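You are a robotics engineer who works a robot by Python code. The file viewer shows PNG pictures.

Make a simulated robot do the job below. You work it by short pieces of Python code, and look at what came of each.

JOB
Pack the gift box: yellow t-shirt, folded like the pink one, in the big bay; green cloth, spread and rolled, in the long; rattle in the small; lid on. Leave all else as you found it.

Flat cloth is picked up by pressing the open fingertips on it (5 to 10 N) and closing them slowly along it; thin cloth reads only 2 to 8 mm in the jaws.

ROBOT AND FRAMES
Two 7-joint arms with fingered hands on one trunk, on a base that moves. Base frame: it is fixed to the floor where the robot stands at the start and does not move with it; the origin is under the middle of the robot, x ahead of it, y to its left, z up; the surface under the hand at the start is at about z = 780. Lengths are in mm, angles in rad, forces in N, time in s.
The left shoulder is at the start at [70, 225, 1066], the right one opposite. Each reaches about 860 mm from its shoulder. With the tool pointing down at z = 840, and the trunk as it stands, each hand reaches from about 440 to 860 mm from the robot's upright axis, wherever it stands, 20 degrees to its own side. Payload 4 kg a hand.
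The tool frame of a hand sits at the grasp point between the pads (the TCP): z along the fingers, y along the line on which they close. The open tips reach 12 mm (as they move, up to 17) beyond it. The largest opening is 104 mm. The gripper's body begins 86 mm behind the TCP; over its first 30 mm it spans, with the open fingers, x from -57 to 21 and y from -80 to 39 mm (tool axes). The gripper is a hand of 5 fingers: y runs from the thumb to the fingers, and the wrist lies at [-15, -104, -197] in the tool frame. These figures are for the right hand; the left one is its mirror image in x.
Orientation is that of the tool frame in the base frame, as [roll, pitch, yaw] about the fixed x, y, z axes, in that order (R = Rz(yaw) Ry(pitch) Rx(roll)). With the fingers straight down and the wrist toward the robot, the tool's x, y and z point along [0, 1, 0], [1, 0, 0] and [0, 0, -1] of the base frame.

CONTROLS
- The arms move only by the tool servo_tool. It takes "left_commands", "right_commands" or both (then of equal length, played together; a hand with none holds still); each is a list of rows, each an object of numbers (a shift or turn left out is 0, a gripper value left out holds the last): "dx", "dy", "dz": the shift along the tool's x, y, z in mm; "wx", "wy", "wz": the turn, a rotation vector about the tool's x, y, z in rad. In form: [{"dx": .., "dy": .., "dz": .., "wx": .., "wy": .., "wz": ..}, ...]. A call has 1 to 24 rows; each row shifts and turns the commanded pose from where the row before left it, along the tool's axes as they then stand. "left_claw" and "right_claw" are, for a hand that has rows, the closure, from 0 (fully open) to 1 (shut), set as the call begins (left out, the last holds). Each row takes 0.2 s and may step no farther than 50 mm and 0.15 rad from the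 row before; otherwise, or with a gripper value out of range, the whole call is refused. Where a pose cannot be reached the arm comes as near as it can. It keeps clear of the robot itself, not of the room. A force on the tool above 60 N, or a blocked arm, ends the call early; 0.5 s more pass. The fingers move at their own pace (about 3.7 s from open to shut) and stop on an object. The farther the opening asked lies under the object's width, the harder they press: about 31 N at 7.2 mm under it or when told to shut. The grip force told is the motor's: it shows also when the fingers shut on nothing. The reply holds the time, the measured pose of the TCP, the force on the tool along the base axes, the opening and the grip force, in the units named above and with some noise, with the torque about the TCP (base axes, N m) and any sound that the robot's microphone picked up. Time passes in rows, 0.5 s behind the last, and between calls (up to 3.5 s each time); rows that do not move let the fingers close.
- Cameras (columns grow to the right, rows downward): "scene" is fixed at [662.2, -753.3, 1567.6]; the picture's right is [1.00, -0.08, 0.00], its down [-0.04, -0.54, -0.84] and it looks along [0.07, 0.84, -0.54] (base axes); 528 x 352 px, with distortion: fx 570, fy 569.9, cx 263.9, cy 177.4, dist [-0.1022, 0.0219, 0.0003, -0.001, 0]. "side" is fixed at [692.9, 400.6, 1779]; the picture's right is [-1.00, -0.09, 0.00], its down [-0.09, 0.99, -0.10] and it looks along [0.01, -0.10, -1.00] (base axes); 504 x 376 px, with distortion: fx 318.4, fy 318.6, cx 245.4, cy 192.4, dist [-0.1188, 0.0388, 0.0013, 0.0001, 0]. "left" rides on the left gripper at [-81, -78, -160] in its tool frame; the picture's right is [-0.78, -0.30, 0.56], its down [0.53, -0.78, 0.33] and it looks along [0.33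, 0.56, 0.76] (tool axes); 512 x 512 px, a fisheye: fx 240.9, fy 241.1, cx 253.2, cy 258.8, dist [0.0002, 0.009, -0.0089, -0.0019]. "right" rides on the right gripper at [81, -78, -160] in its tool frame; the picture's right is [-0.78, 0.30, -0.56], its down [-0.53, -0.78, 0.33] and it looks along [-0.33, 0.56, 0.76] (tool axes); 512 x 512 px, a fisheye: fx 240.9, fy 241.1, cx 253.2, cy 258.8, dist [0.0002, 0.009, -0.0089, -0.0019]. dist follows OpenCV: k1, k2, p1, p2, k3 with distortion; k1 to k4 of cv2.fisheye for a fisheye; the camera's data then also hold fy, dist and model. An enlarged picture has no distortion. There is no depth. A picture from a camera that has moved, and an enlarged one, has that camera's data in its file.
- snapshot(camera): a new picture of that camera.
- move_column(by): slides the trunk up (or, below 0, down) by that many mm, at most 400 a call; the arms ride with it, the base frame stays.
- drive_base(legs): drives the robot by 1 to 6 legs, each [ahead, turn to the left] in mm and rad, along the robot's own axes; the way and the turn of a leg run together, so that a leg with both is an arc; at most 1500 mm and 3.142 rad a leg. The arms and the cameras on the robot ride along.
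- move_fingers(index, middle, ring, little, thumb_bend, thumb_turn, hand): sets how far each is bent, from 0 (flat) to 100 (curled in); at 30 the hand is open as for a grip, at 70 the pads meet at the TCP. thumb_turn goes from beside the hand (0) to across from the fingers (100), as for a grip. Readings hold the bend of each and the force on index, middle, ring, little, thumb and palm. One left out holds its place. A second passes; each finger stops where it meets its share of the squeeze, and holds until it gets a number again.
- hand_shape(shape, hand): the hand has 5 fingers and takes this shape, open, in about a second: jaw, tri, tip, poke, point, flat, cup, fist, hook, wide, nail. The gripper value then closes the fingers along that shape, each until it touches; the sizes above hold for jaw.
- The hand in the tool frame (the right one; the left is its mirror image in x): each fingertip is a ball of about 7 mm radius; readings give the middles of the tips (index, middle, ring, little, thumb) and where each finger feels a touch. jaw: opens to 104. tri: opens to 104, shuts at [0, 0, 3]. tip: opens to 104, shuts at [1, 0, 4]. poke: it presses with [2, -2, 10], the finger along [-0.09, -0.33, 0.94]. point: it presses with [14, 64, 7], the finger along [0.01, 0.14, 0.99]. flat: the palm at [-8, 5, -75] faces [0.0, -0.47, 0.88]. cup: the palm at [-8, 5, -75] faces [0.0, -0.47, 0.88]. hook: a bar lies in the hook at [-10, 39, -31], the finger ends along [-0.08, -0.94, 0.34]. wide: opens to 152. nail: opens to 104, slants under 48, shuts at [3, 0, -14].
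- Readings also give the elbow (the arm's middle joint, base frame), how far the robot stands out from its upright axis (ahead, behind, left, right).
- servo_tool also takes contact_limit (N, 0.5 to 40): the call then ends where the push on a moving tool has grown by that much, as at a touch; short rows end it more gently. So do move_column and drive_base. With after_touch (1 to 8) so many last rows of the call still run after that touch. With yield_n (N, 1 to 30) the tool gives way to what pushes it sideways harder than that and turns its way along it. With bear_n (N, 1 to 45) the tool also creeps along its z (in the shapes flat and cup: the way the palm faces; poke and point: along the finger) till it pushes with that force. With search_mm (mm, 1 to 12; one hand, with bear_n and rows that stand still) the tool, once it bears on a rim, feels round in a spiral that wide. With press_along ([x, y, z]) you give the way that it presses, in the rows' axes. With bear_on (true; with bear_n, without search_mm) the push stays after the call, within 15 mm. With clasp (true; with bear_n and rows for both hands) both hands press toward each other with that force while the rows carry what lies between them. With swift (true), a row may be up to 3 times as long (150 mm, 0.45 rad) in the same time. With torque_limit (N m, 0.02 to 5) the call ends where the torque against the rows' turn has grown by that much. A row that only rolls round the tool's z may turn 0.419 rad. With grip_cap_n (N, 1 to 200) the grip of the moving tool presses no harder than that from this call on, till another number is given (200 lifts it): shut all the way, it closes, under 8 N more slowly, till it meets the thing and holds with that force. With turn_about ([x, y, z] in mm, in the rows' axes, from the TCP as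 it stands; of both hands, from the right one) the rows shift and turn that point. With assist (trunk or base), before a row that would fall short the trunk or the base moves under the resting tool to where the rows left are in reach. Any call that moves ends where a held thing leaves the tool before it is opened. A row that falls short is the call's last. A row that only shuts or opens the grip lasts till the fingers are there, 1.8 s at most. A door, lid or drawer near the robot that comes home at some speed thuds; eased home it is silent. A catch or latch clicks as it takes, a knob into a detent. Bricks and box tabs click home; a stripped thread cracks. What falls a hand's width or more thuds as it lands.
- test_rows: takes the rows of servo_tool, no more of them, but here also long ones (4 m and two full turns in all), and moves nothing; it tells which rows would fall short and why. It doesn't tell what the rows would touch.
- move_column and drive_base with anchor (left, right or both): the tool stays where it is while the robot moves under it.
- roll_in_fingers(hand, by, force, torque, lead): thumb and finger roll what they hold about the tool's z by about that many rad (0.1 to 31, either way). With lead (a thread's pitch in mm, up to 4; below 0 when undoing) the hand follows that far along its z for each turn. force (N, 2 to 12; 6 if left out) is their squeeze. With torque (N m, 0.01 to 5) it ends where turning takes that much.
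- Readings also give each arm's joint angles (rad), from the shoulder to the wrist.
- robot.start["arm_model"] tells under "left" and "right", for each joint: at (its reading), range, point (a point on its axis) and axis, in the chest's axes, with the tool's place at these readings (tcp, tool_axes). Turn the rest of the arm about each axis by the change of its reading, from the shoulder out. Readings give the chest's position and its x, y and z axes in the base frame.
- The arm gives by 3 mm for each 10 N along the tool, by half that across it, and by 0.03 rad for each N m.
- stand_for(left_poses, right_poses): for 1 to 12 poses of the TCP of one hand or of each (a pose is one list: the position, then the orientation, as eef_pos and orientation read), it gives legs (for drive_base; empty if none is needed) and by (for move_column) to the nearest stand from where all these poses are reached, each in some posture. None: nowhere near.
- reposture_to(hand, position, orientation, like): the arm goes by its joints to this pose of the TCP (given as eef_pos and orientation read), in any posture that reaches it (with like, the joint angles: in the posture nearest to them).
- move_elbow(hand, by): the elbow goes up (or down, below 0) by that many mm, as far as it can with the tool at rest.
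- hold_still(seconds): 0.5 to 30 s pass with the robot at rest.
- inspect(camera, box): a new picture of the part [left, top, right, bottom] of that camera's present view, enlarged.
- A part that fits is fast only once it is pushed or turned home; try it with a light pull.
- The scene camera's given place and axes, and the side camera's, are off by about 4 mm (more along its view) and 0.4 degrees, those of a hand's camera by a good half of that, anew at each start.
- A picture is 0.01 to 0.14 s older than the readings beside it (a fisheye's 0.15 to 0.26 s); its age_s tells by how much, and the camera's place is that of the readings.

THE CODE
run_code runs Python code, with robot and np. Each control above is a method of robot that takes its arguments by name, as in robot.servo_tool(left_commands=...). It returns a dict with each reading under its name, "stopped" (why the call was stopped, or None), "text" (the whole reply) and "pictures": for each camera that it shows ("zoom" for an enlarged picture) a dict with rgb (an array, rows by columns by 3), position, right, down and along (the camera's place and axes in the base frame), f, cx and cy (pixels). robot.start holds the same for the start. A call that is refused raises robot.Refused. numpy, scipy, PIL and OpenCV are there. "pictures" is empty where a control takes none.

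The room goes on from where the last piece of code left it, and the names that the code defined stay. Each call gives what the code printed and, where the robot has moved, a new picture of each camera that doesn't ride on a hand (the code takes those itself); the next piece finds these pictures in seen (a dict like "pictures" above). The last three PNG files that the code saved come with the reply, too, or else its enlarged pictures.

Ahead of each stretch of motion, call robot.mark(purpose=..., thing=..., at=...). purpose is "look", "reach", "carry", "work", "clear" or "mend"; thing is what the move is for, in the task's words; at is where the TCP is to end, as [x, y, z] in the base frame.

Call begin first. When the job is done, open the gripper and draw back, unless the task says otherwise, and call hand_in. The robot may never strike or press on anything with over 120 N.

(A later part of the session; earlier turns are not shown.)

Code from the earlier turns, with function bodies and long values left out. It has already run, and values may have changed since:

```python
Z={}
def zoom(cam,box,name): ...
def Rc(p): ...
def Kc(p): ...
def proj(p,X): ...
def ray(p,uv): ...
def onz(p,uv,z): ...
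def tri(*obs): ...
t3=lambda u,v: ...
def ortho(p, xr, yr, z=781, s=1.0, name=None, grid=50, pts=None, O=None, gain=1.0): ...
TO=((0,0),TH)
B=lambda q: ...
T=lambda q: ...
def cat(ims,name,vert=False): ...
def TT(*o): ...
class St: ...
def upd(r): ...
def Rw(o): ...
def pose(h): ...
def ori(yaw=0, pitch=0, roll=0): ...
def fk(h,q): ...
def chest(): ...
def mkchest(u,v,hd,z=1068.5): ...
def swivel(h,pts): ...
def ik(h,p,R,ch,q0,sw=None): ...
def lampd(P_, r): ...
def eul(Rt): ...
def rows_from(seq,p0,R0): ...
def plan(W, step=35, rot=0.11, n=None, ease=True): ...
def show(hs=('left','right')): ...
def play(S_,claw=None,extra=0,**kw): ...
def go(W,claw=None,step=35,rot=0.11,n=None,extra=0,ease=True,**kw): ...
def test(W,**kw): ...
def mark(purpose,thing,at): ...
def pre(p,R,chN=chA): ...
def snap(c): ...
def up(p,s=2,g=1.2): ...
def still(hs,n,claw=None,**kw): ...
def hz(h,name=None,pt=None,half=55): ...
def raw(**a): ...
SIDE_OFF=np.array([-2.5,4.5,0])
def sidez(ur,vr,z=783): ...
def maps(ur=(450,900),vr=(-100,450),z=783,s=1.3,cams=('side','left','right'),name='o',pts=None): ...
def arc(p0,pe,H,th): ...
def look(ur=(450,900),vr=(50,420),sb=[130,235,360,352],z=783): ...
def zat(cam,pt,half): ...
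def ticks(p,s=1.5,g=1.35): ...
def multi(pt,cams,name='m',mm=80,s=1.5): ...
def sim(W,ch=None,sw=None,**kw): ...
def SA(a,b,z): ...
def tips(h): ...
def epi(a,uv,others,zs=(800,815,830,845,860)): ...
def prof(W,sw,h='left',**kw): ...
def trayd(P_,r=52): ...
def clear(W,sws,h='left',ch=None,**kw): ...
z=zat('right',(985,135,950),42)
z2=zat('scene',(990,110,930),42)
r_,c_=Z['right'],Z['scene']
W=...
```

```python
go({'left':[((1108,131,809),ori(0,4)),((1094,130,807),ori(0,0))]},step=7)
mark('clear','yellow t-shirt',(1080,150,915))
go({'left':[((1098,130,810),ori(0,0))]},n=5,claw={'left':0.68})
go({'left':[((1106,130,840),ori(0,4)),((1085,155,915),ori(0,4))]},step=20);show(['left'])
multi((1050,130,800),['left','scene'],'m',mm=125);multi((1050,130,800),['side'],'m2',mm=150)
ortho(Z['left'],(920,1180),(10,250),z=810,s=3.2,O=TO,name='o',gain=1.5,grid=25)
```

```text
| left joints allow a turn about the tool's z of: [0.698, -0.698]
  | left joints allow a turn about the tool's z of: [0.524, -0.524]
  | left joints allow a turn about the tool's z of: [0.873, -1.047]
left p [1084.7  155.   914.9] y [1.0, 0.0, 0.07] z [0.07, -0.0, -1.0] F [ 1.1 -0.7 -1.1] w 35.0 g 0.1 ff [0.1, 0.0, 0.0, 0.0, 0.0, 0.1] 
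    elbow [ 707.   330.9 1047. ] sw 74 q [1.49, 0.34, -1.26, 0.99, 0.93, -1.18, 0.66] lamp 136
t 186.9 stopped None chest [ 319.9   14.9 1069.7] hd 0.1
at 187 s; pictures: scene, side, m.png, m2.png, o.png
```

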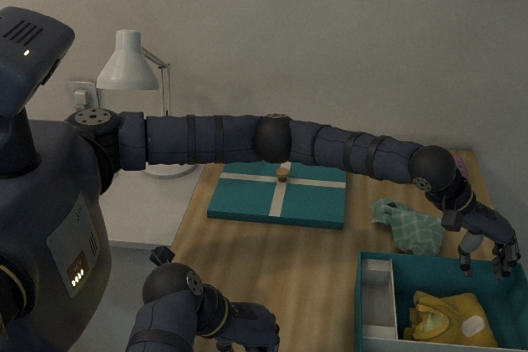

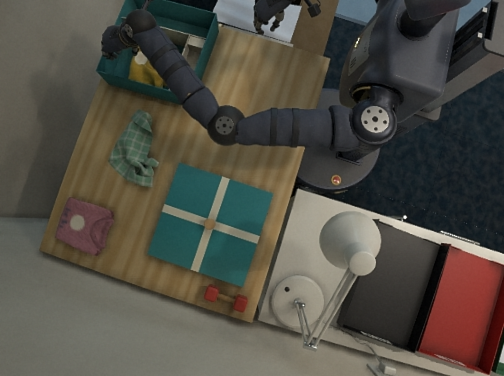

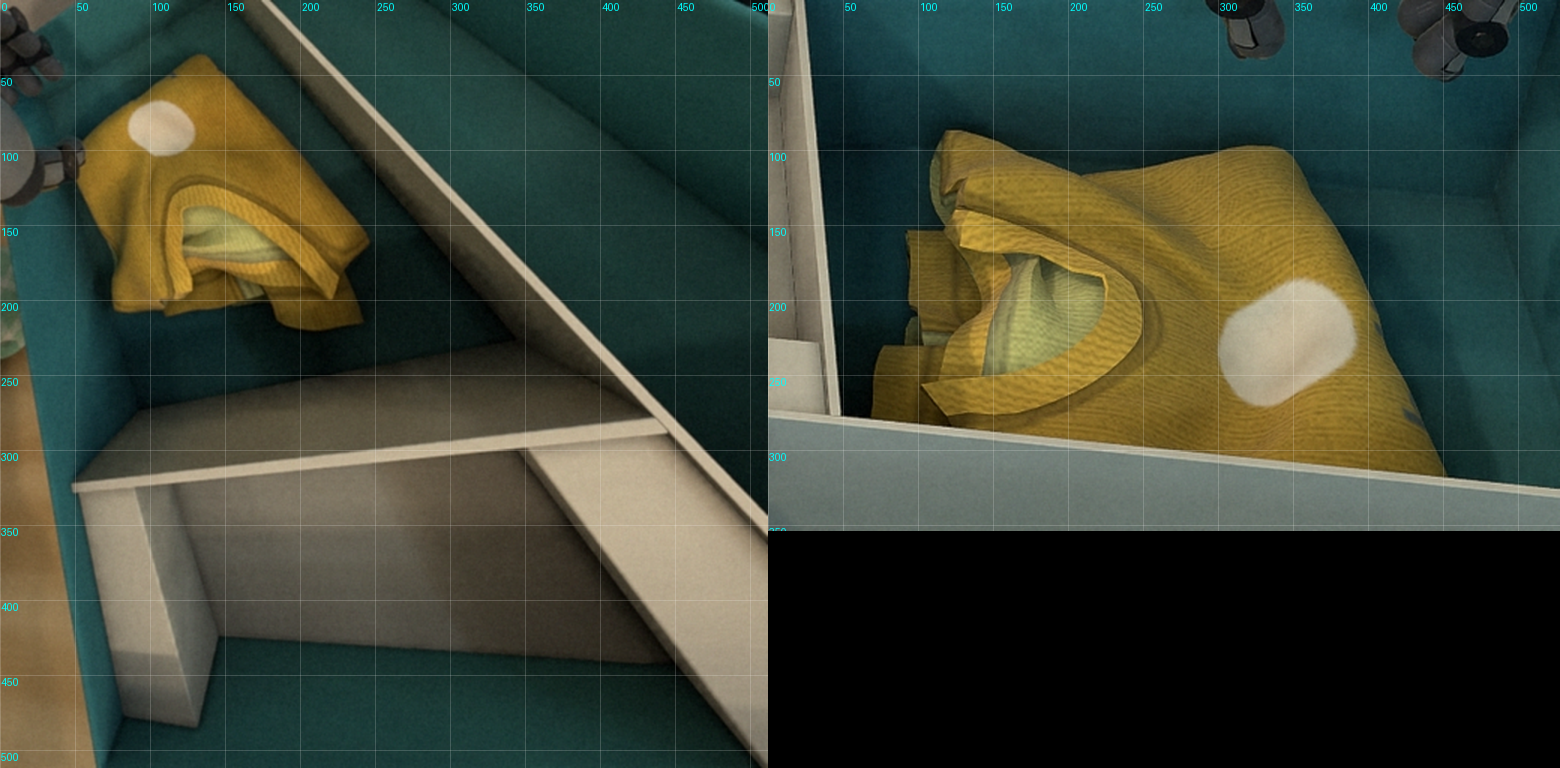

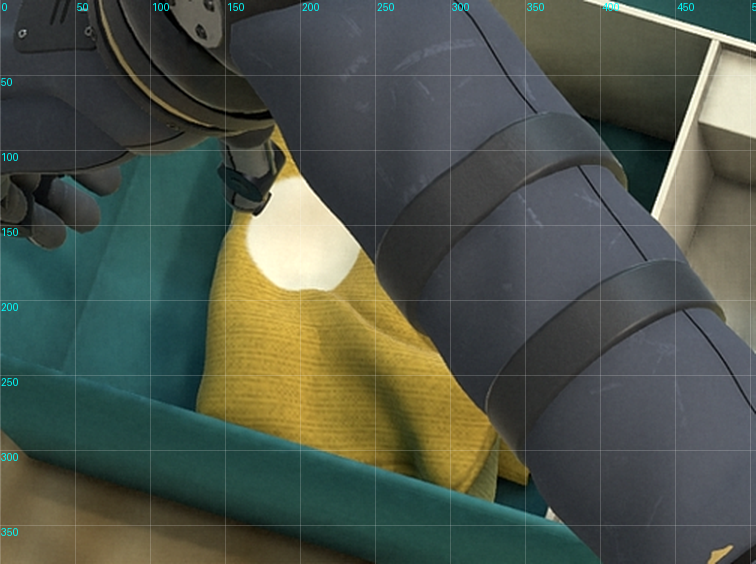

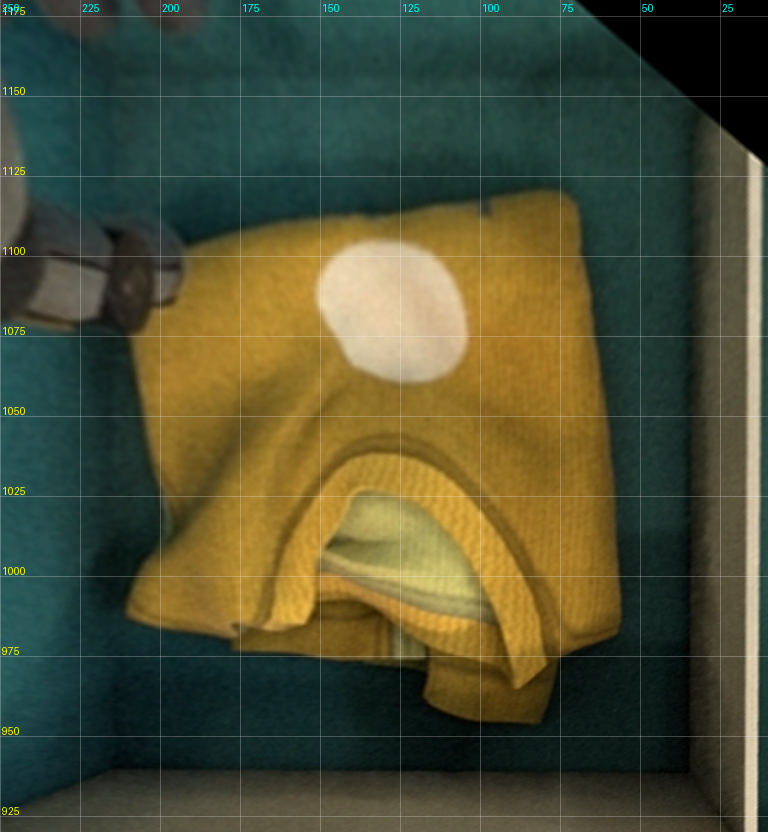

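```python
l_=zat('left',(1045,130,810),85);c_=Z['scene'];s_=Z['side']
cat([ticks(l_),ticks(c_)],'m')
def hgt(uvc,us=(790,800,810,820,830,840,850)):
    return [(z,proj(l_,onz(c_,uvc,z))[0].round(0).tolist(),T(onz(c_,uvc,z))[:2].round(0).tolist()) for z in us]
for n,uv in dict(print_=(346,228),neck=(249,215),Ltip=(128,164),Rtip=(102,256),Lsh=(118,88),hemL=(92,155),hemR=(71,231)).items():print(n,hgt(uv))
```

```text
print_ [(790, [114.0, 122.0], [1094.0, 154.0]), (800, [124.0, 117.0], [1090.0, 145.0]), (810, [135.0, 112.0], [1086.0, 135.0]), (820, [147.0, 106.0], [1083.0, 125.0]), (830, [161.0, 99.0], [1079.0, 116.0]), (840, [176.0, 92.0], [1075.0, 106.0]), (850, [193.0, 84.0], [1071.0, 96.0])]
neck [(790, [142.0, 194.0], [1050.0, 157.0]), (800, [154.0, 191.0], [1047.0, 147.0]), (810, [167.0, 188.0], [1044.0, 137.0]), (820, [182.0, 185.0], [1040.0, 128.0]), (830, [199.0, 181.0], [1037.0, 118.0]), (840, [217.0, 177.0], [1034.0, 108.0]), (850, [239.0, 173.0], [1031.0, 99.0])]
Ltip [(790, [143.0, 317.0], [997.0, 183.0]), (800, [156.0, 319.0], [994.0, 173.0]), (810, [171.0, 321.0], [992.0, 163.0]), (820, [188.0, 324.0], [989.0, 153.0]), (830, [207.0, 326.0], [987.0, 143.0]), (840, [229.0, 329.0], [984.0, 133.0]), (850, [253.0, 333.0], [982.0, 123.0])]
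Rtip [(790, [279.0, 323.0], [979.0, 123.0]), (800, [301.0, 325.0], [977.0, 114.0]), (810, [325.0, 328.0], [974.0, 104.0]), (820, [353.0, 332.0], [972.0, 95.0]), (830, [385.0, 335.0], [970.0, 86.0]), (840, [422.0, 340.0], [968.0, 76.0]), (850, [465.0, 345.0], [965.0, 67.0])]
Lsh [(790, [60.0, 345.0], [997.0, 235.0]), (800, [69.0, 347.0], [995.0, 225.0]), (810, [79.0, 351.0], [992.0, 214.0]), (820, [91.0, 354.0], [990.0, 203.0]), (830, [104.0, 358.0], [987.0, 192.0]), (840, [118.0, 362.0], [985.0, 182.0]), (850, [135.0, 367.0], [982.0, 171.0])]
hemL [(790, [151.0, 358.0], [980.0, 187.0]), (800, [166.0, 362.0], [978.0, 177.0]), (810, [182.0, 366.0], [976.0, 167.0]), (820, [200.0, 371.0], [973.0, 157.0]), (830, [220.0, 376.0], [971.0, 146.0]), (840, [243.0, 383.0], [969.0, 136.0]), (850, [270.0, 390.0], [967.0, 126.0])]
hemR [(790, [267.0, 366.0], [966.0, 136.0]), (800, [289.0, 371.0], [964.0, 127.0]), (810, [313.0, 376.0], [962.0, 118.0]), (820, [341.0, 382.0], [960.0, 108.0]), (830, [373.0, 389.0], [958.0, 99.0]), (840, [410.0, 397.0], [956.0, 89.0]), (850, [453.0, 406.0], [953.0, 80.0])]
at 187 s; pictures: m.png
```

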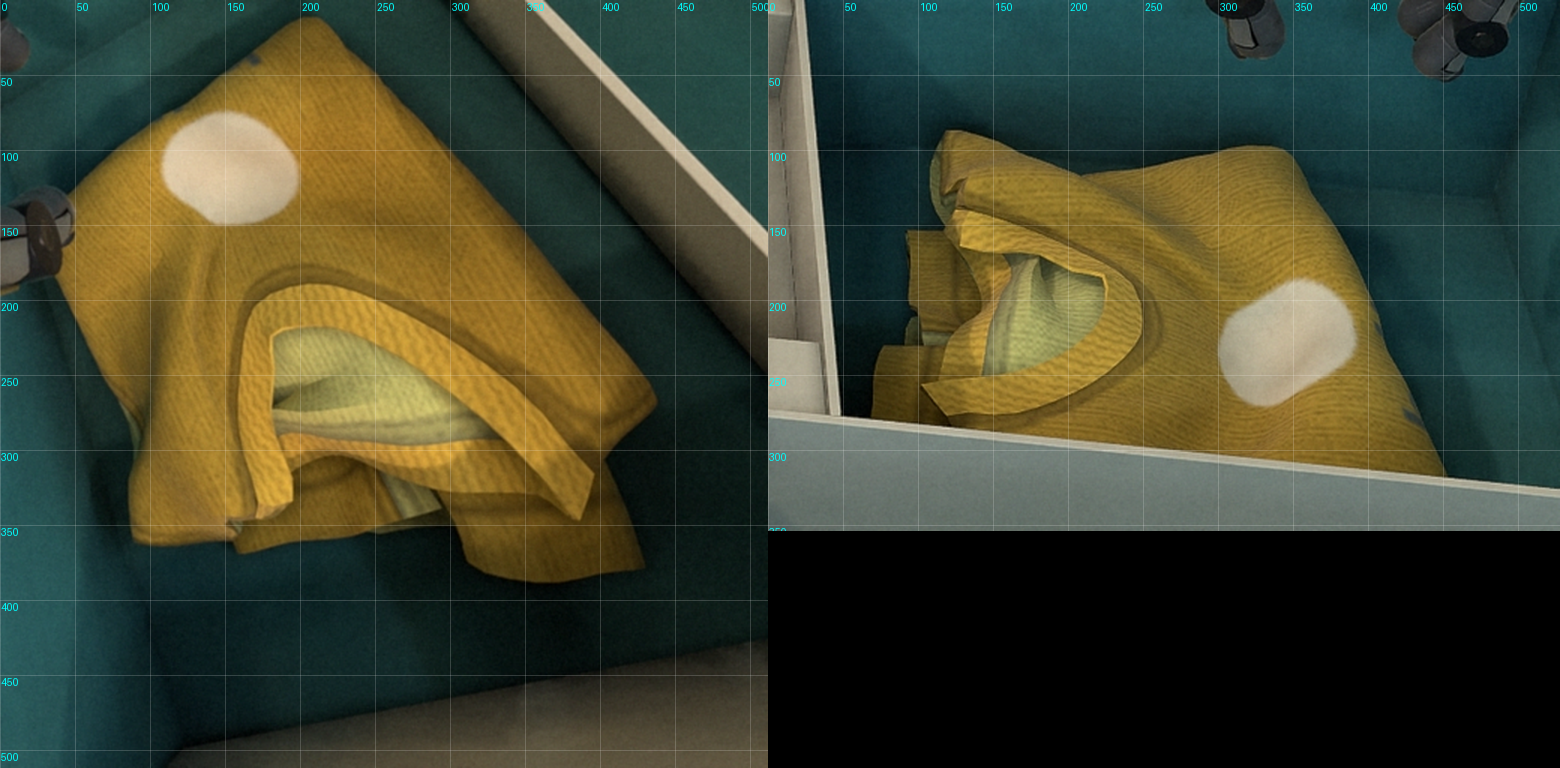

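```python
multi((990,400,795),['left','right'],'m',mm=150,s=1.7);multi((990,400,795),['side','scene'],'m2',mm=150,s=1.8)
ortho(Z['side'],(860,1140),(250,560),z=795,s=3.2,O=TO,name='o',gain=1.5,grid=25)
```

```text
at 187 s; pictures: m.png, m2.png, o.png
```

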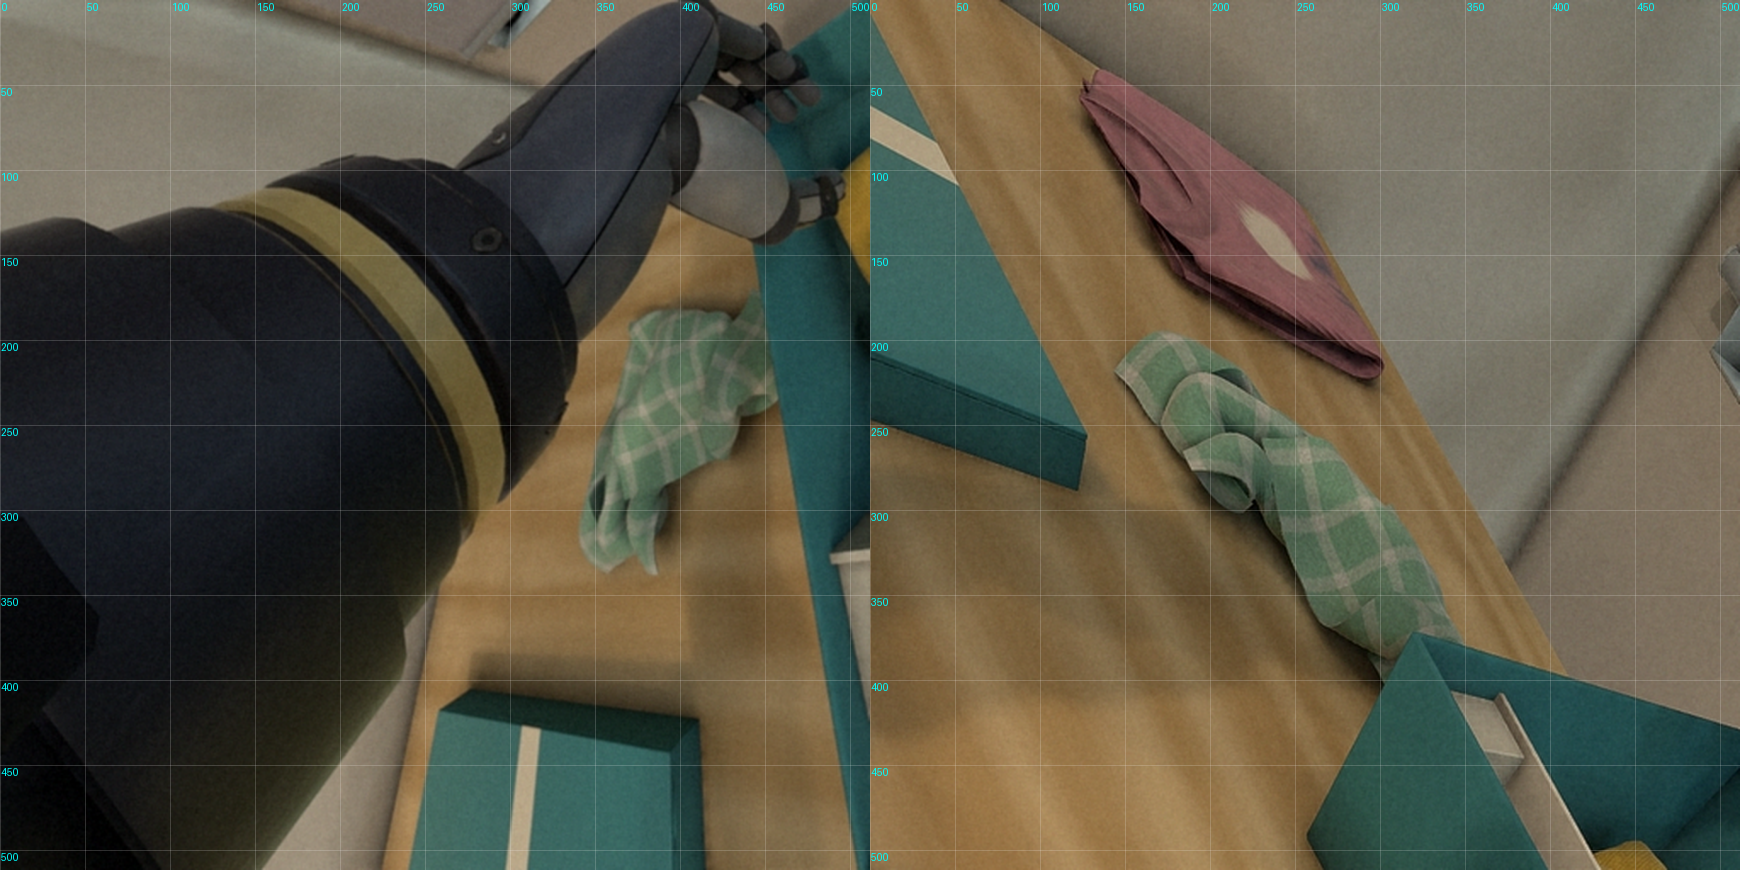

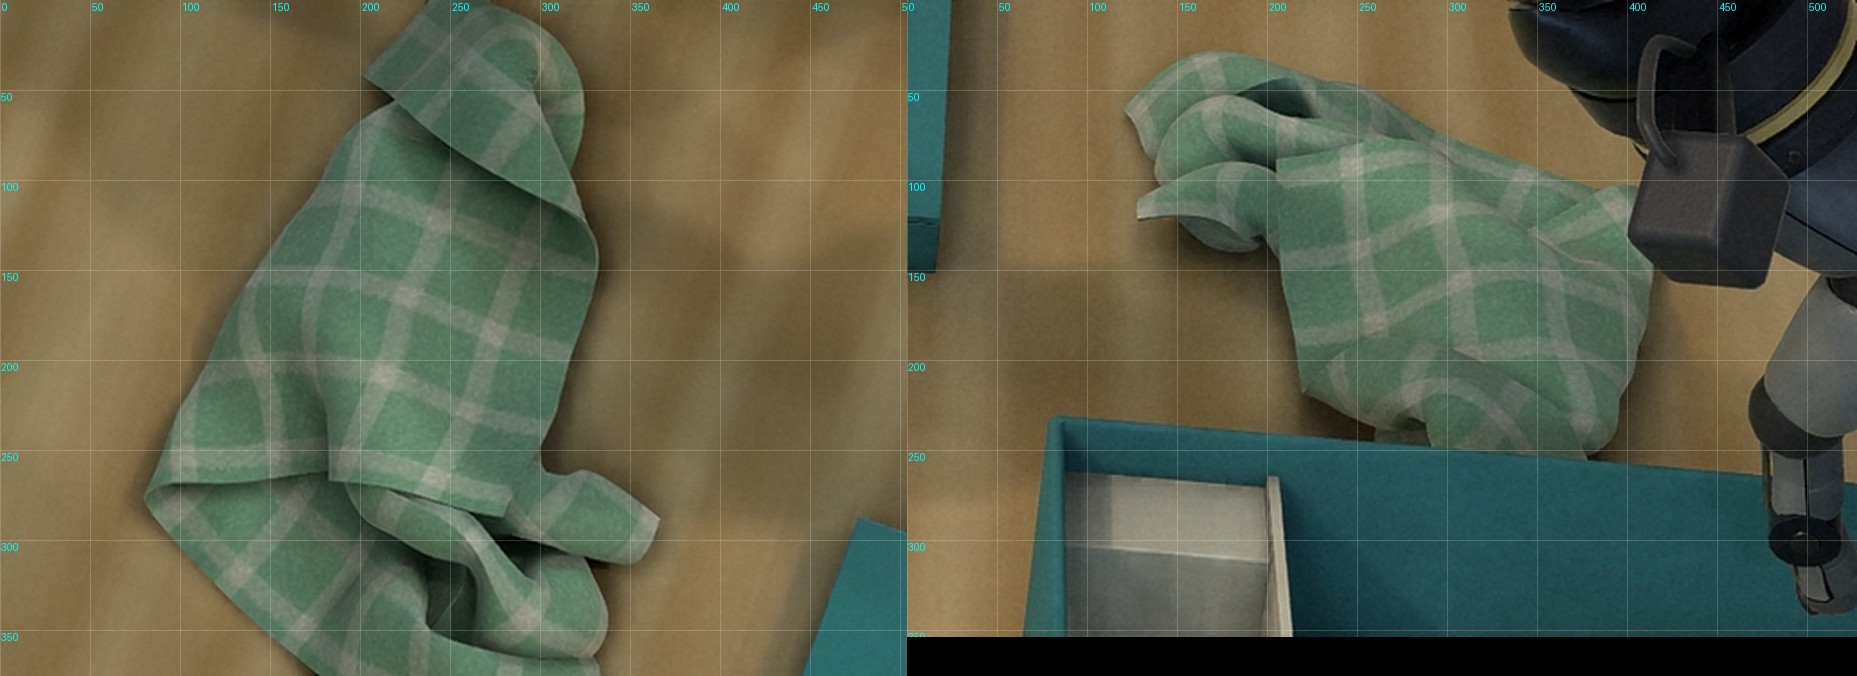

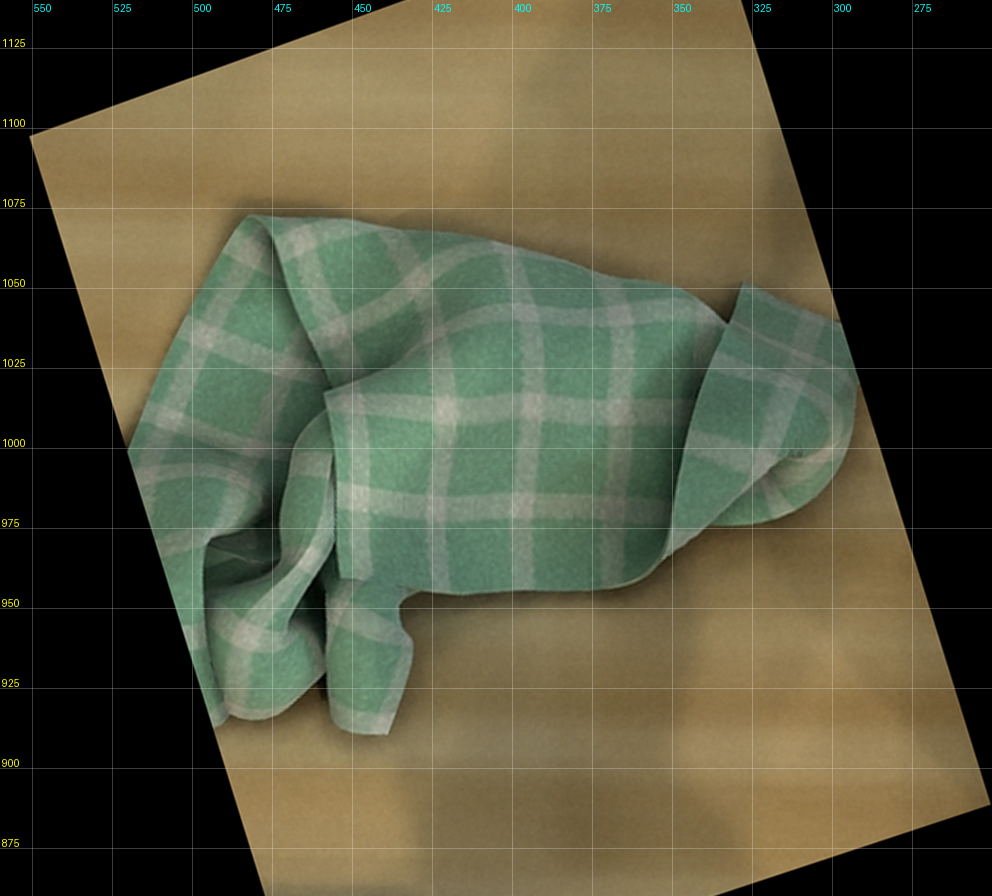

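```python
l_,r_,c_,s_=Z['left'],Z['right'],Z['scene'],Z['side']
print('A',TT((s_,(280,286)),(c_,(205,88)),(r_,(231,258))))
print('A2 (edge bend)',TT((s_,(183,266)),(c_,(270,77))))
print('C',TT((s_,(366,287)),(c_,(128,121)),(r_,(190,277))),TT((l_,(386,337)),(c_,(128,115))))
print('D',TT((c_,(121,61)),(r_,(144,218))))
print('fold near',TT((s_,(331,135)),(c_,(219,216)),(r_,(264,366))))
gs,gc,gr=Z['gside'],Z['gscene'],Z['gright']
gs=dict(gs);gs['position']=gs['position']+B(SIDE_OFF)
print('B',TT((gs,(236,77)),(gr,(430,352))),TT((gs,(236,77)),(gc,(318,265))))
print('B end',TT((gs,(273,41)),(gr,(475,444))))
print('A start',TT((gs,(293,250)),(gr,(231,248)),(gc,(180,126))))
multi((990,320,810),['side','scene'],'m',mm=80,s=1.7)
```

```text
A (array([956., 456., 810.]), array([2.8, 4.5, 2.1]))
A2 (edge bend) (array([1000.,  461.,  823.]), array([4.6, 4.6]))
C (array([913., 440., 794.]), array([2.4, 4.3, 2.4])) (array([915., 427., 808.]), array([2.5, 2.5]))
D (array([918., 534., 773.]), array([0.4, 0.4]))
fold near (array([959., 363., 791.]), array([5.2, 5.6, 8.5]))
B (array([1035.,  339.,  814.]), array([8.1, 8.1])) (array([1023.,  336.,  830.]), array([9.8, 9.8]))
B end (array([1036.,  287.,  783.]), array([0.1, 0.1]))
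A start (array([956., 455., 809.]), array([3.7, 2.5, 5.8]))
at 187 s; pictures: m.png
```

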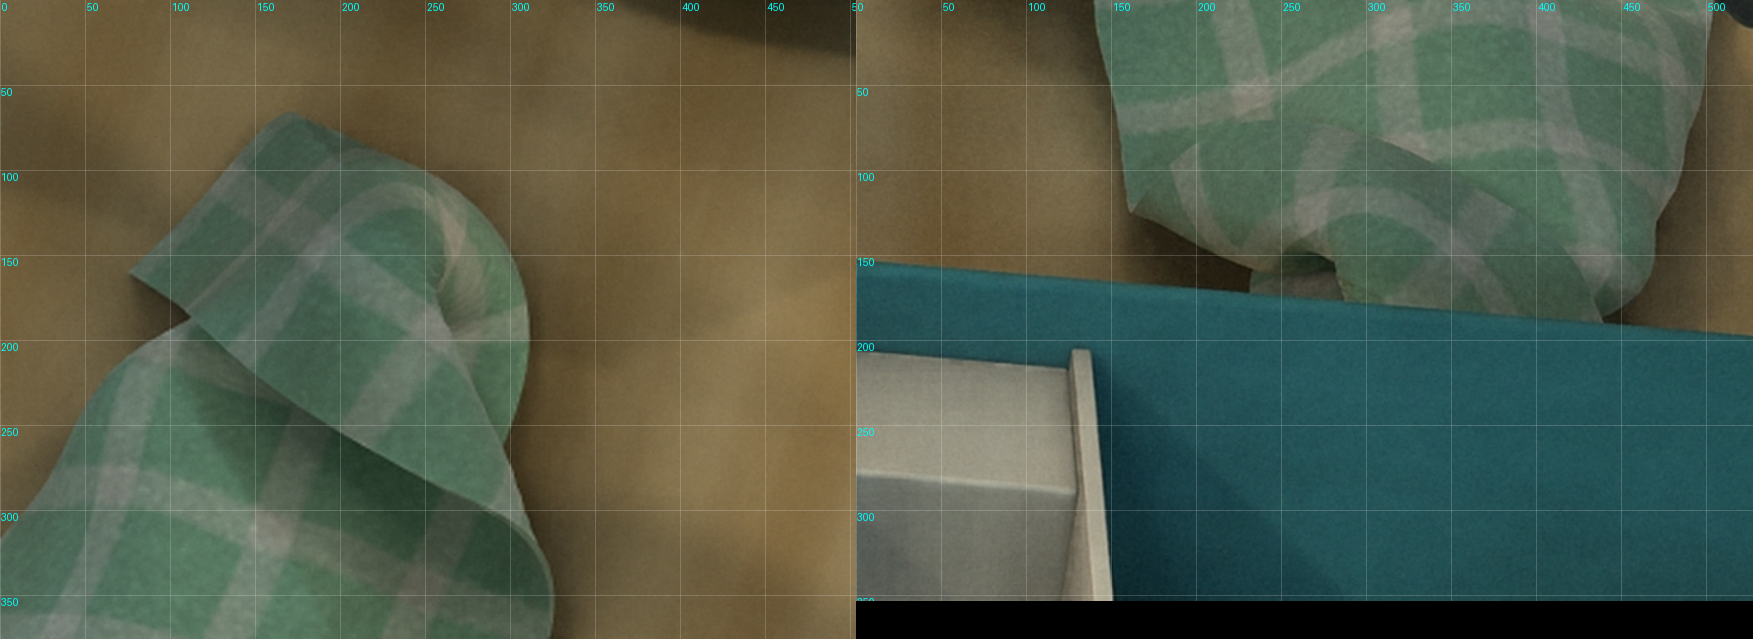

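```python
W={'left':[((1040,260,925),ori(0,8)),((950,410,890),ori(0,16)),((920,442,850),ori(0,20))]}
clear(W,[50,60,74,82]);sim(W)
```

```text
sw,lamp,low,-err [(50, 64.0, 45.0, -0.0), (60, 43.0, 80.0, -0.0), (74, 10.0, 133.0, -0.0), (82, -8.0, 164.0, -0.0)] q [0.65, 1.31, -0.7, 1.8, 0.85, -0.69, 0.63]
left maxerr 0.0 sw 74..91 lamp min -29 elbow zmin 1029 q [1.09, 1.38, -1.23, 1.8, 0.83, -0.6, 0.77]
at 187 s; pictures: none, as the robot has not moved
```

```python
import inspect as _i
show()
look()
```

```text
left p [1084.7  155.   914.9] y [1.0, 0.0, 0.07] z [0.07, -0.0, -1.0] F [ 1.1 -0.7 -1.1] w 35.0 g 0.1 ff [0.1, 0.0, 0.0, 0.0, 0.0, 0.1] 
    elbow [ 707.   330.9 1047. ] sw 74 q [1.49, 0.34, -1.26, 0.99, 0.93, -1.18, 0.66] lamp 136
right p [706.8 -45.6 881.2] y [0.82, 0.58, 0.0] z [0.0, 0.0, -1.0] F [-0.9  0.1  0.3] w 21.9 g 0.0 ff [0.1, 0.0, 0.1, 0.0, 0.1, 0.0] 
    elbow [ 638.1 -428.6 1056. ] sw 87 q [1.52, 0.78, -1.48, 2.44, 1.02, -1.31, 1.1] lamp 553
t 186.9 stopped None chest [ 319.9   14.9 1069.7] hd 0.1
at 187 s; pictures: o.png, sc.png, h.png
```

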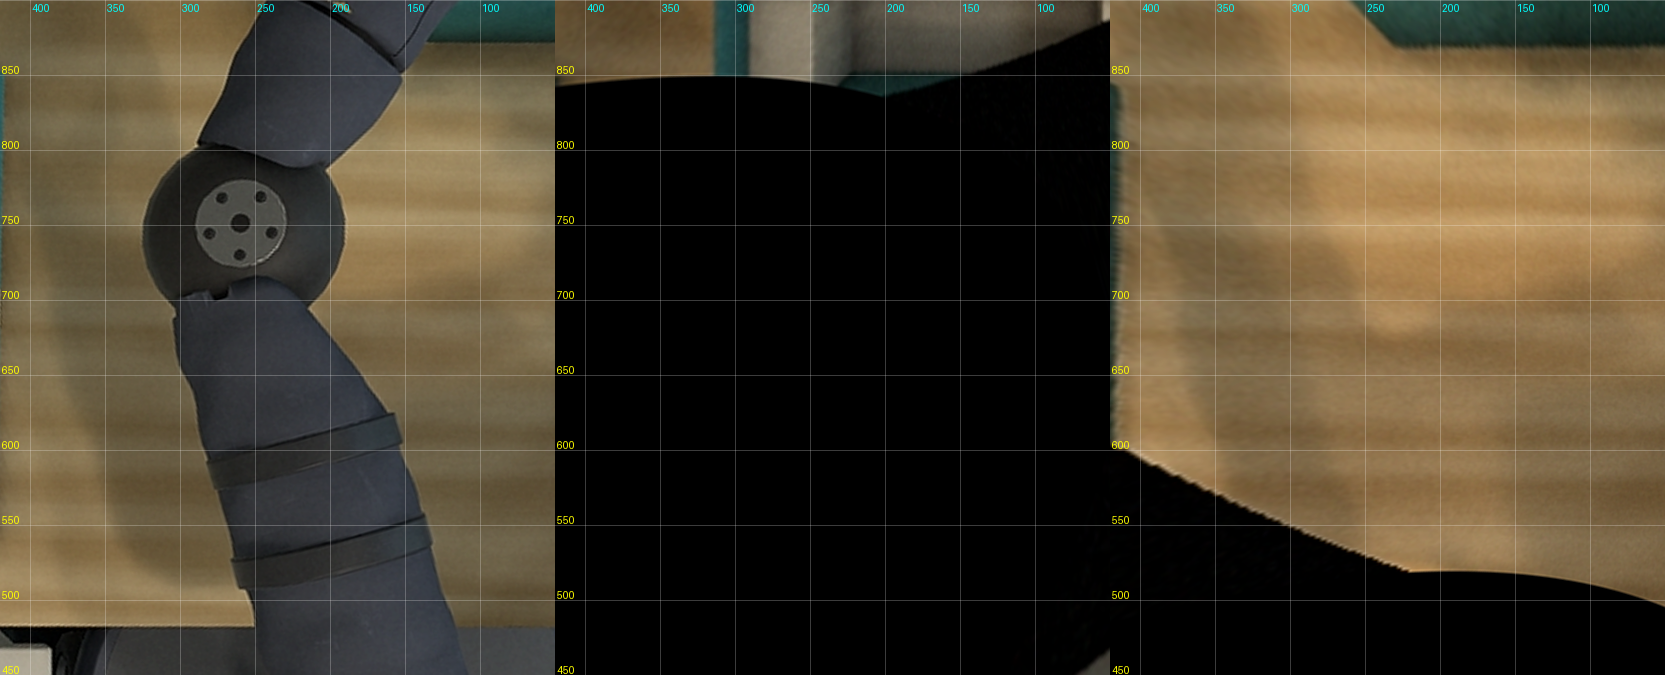

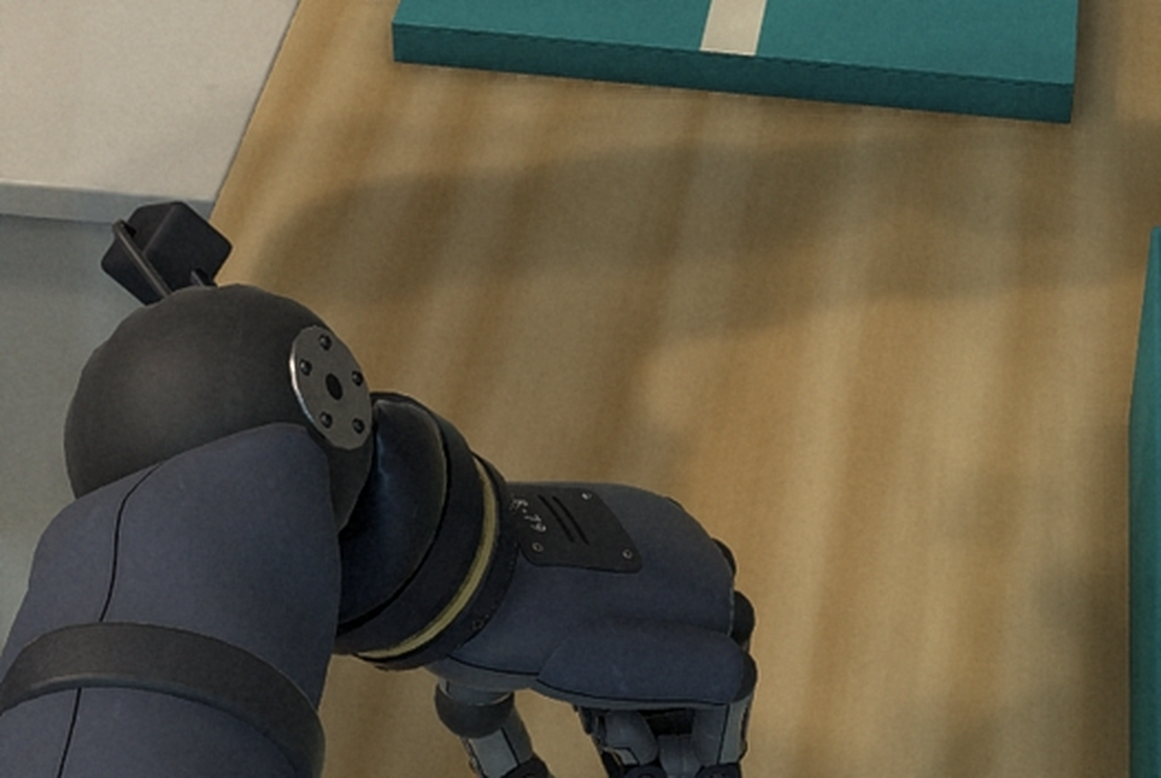

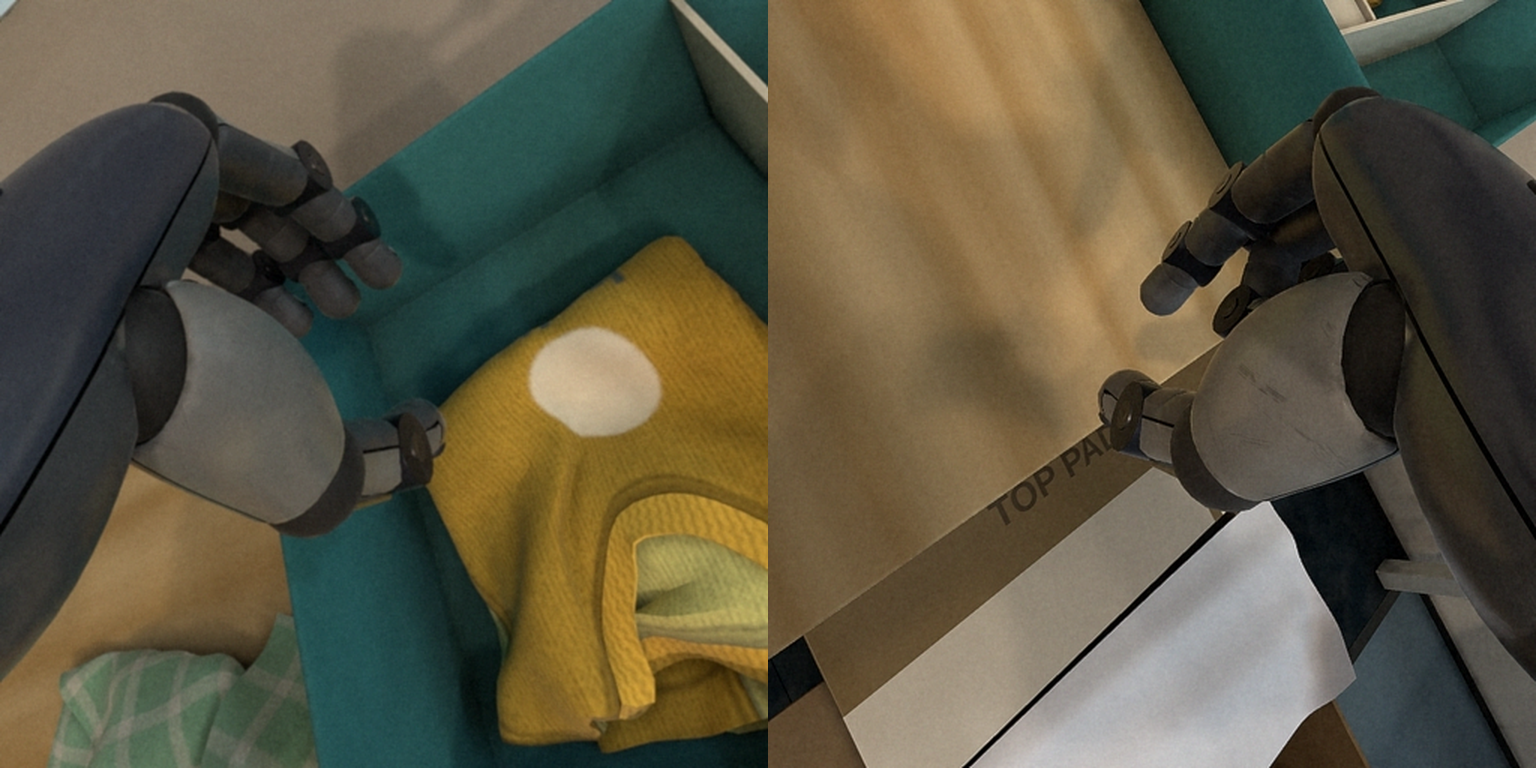

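```python
import dis
s_=snap('side'); c_=snap('scene')
from PIL import Image
def up2(a,k): return np.array(Image.fromarray(a).resize((int(a.shape[1]*k),int(a.shape[0]*k)),Image.LANCZOS))
Image.fromarray(up2(s_['rgb'],2.5)).save('a.png'); Image.fromarray(up2(c_['rgb'],2.5)).save('b.png')
multi((990,410,790),['side','scene'],'m',mm=170,s=1.2)
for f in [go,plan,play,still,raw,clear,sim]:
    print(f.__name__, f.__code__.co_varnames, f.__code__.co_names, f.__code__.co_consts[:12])
```

```text
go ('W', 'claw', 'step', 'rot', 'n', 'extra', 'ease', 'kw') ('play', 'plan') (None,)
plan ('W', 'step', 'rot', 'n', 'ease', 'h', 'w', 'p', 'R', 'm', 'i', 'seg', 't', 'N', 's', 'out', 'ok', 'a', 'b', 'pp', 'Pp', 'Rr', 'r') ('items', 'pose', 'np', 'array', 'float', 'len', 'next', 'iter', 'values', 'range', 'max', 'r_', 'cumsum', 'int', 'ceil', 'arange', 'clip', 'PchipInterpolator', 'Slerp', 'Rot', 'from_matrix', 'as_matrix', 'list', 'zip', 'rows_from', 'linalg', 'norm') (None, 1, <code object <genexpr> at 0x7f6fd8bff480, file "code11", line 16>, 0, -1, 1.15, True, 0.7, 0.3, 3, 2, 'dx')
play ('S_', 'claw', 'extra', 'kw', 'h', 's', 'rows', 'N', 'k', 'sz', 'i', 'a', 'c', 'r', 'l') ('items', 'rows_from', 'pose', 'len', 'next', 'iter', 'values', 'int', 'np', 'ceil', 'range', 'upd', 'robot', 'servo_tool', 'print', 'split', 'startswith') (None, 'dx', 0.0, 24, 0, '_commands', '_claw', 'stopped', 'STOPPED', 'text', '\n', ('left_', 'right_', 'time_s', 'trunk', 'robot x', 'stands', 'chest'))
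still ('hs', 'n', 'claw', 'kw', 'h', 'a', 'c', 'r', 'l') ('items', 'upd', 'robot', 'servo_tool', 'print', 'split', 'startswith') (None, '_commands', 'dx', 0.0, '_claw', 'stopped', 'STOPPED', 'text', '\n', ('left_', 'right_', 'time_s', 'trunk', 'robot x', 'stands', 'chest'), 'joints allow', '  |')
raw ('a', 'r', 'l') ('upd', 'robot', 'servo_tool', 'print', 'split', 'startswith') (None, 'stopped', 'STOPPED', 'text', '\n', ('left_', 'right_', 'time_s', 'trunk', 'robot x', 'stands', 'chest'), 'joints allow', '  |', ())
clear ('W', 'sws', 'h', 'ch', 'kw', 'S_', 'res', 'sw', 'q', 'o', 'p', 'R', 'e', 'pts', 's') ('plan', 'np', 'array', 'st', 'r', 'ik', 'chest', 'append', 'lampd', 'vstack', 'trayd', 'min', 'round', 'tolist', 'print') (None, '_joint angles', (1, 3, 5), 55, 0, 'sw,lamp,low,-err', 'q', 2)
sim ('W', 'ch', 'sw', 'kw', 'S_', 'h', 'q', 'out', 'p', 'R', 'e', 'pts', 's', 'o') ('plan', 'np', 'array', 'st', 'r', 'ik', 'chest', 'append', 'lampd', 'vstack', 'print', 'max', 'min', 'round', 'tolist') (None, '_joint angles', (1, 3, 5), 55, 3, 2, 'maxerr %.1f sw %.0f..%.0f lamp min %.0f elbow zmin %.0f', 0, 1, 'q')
at 187 s; pictures: a.png, b.png, m.png
```

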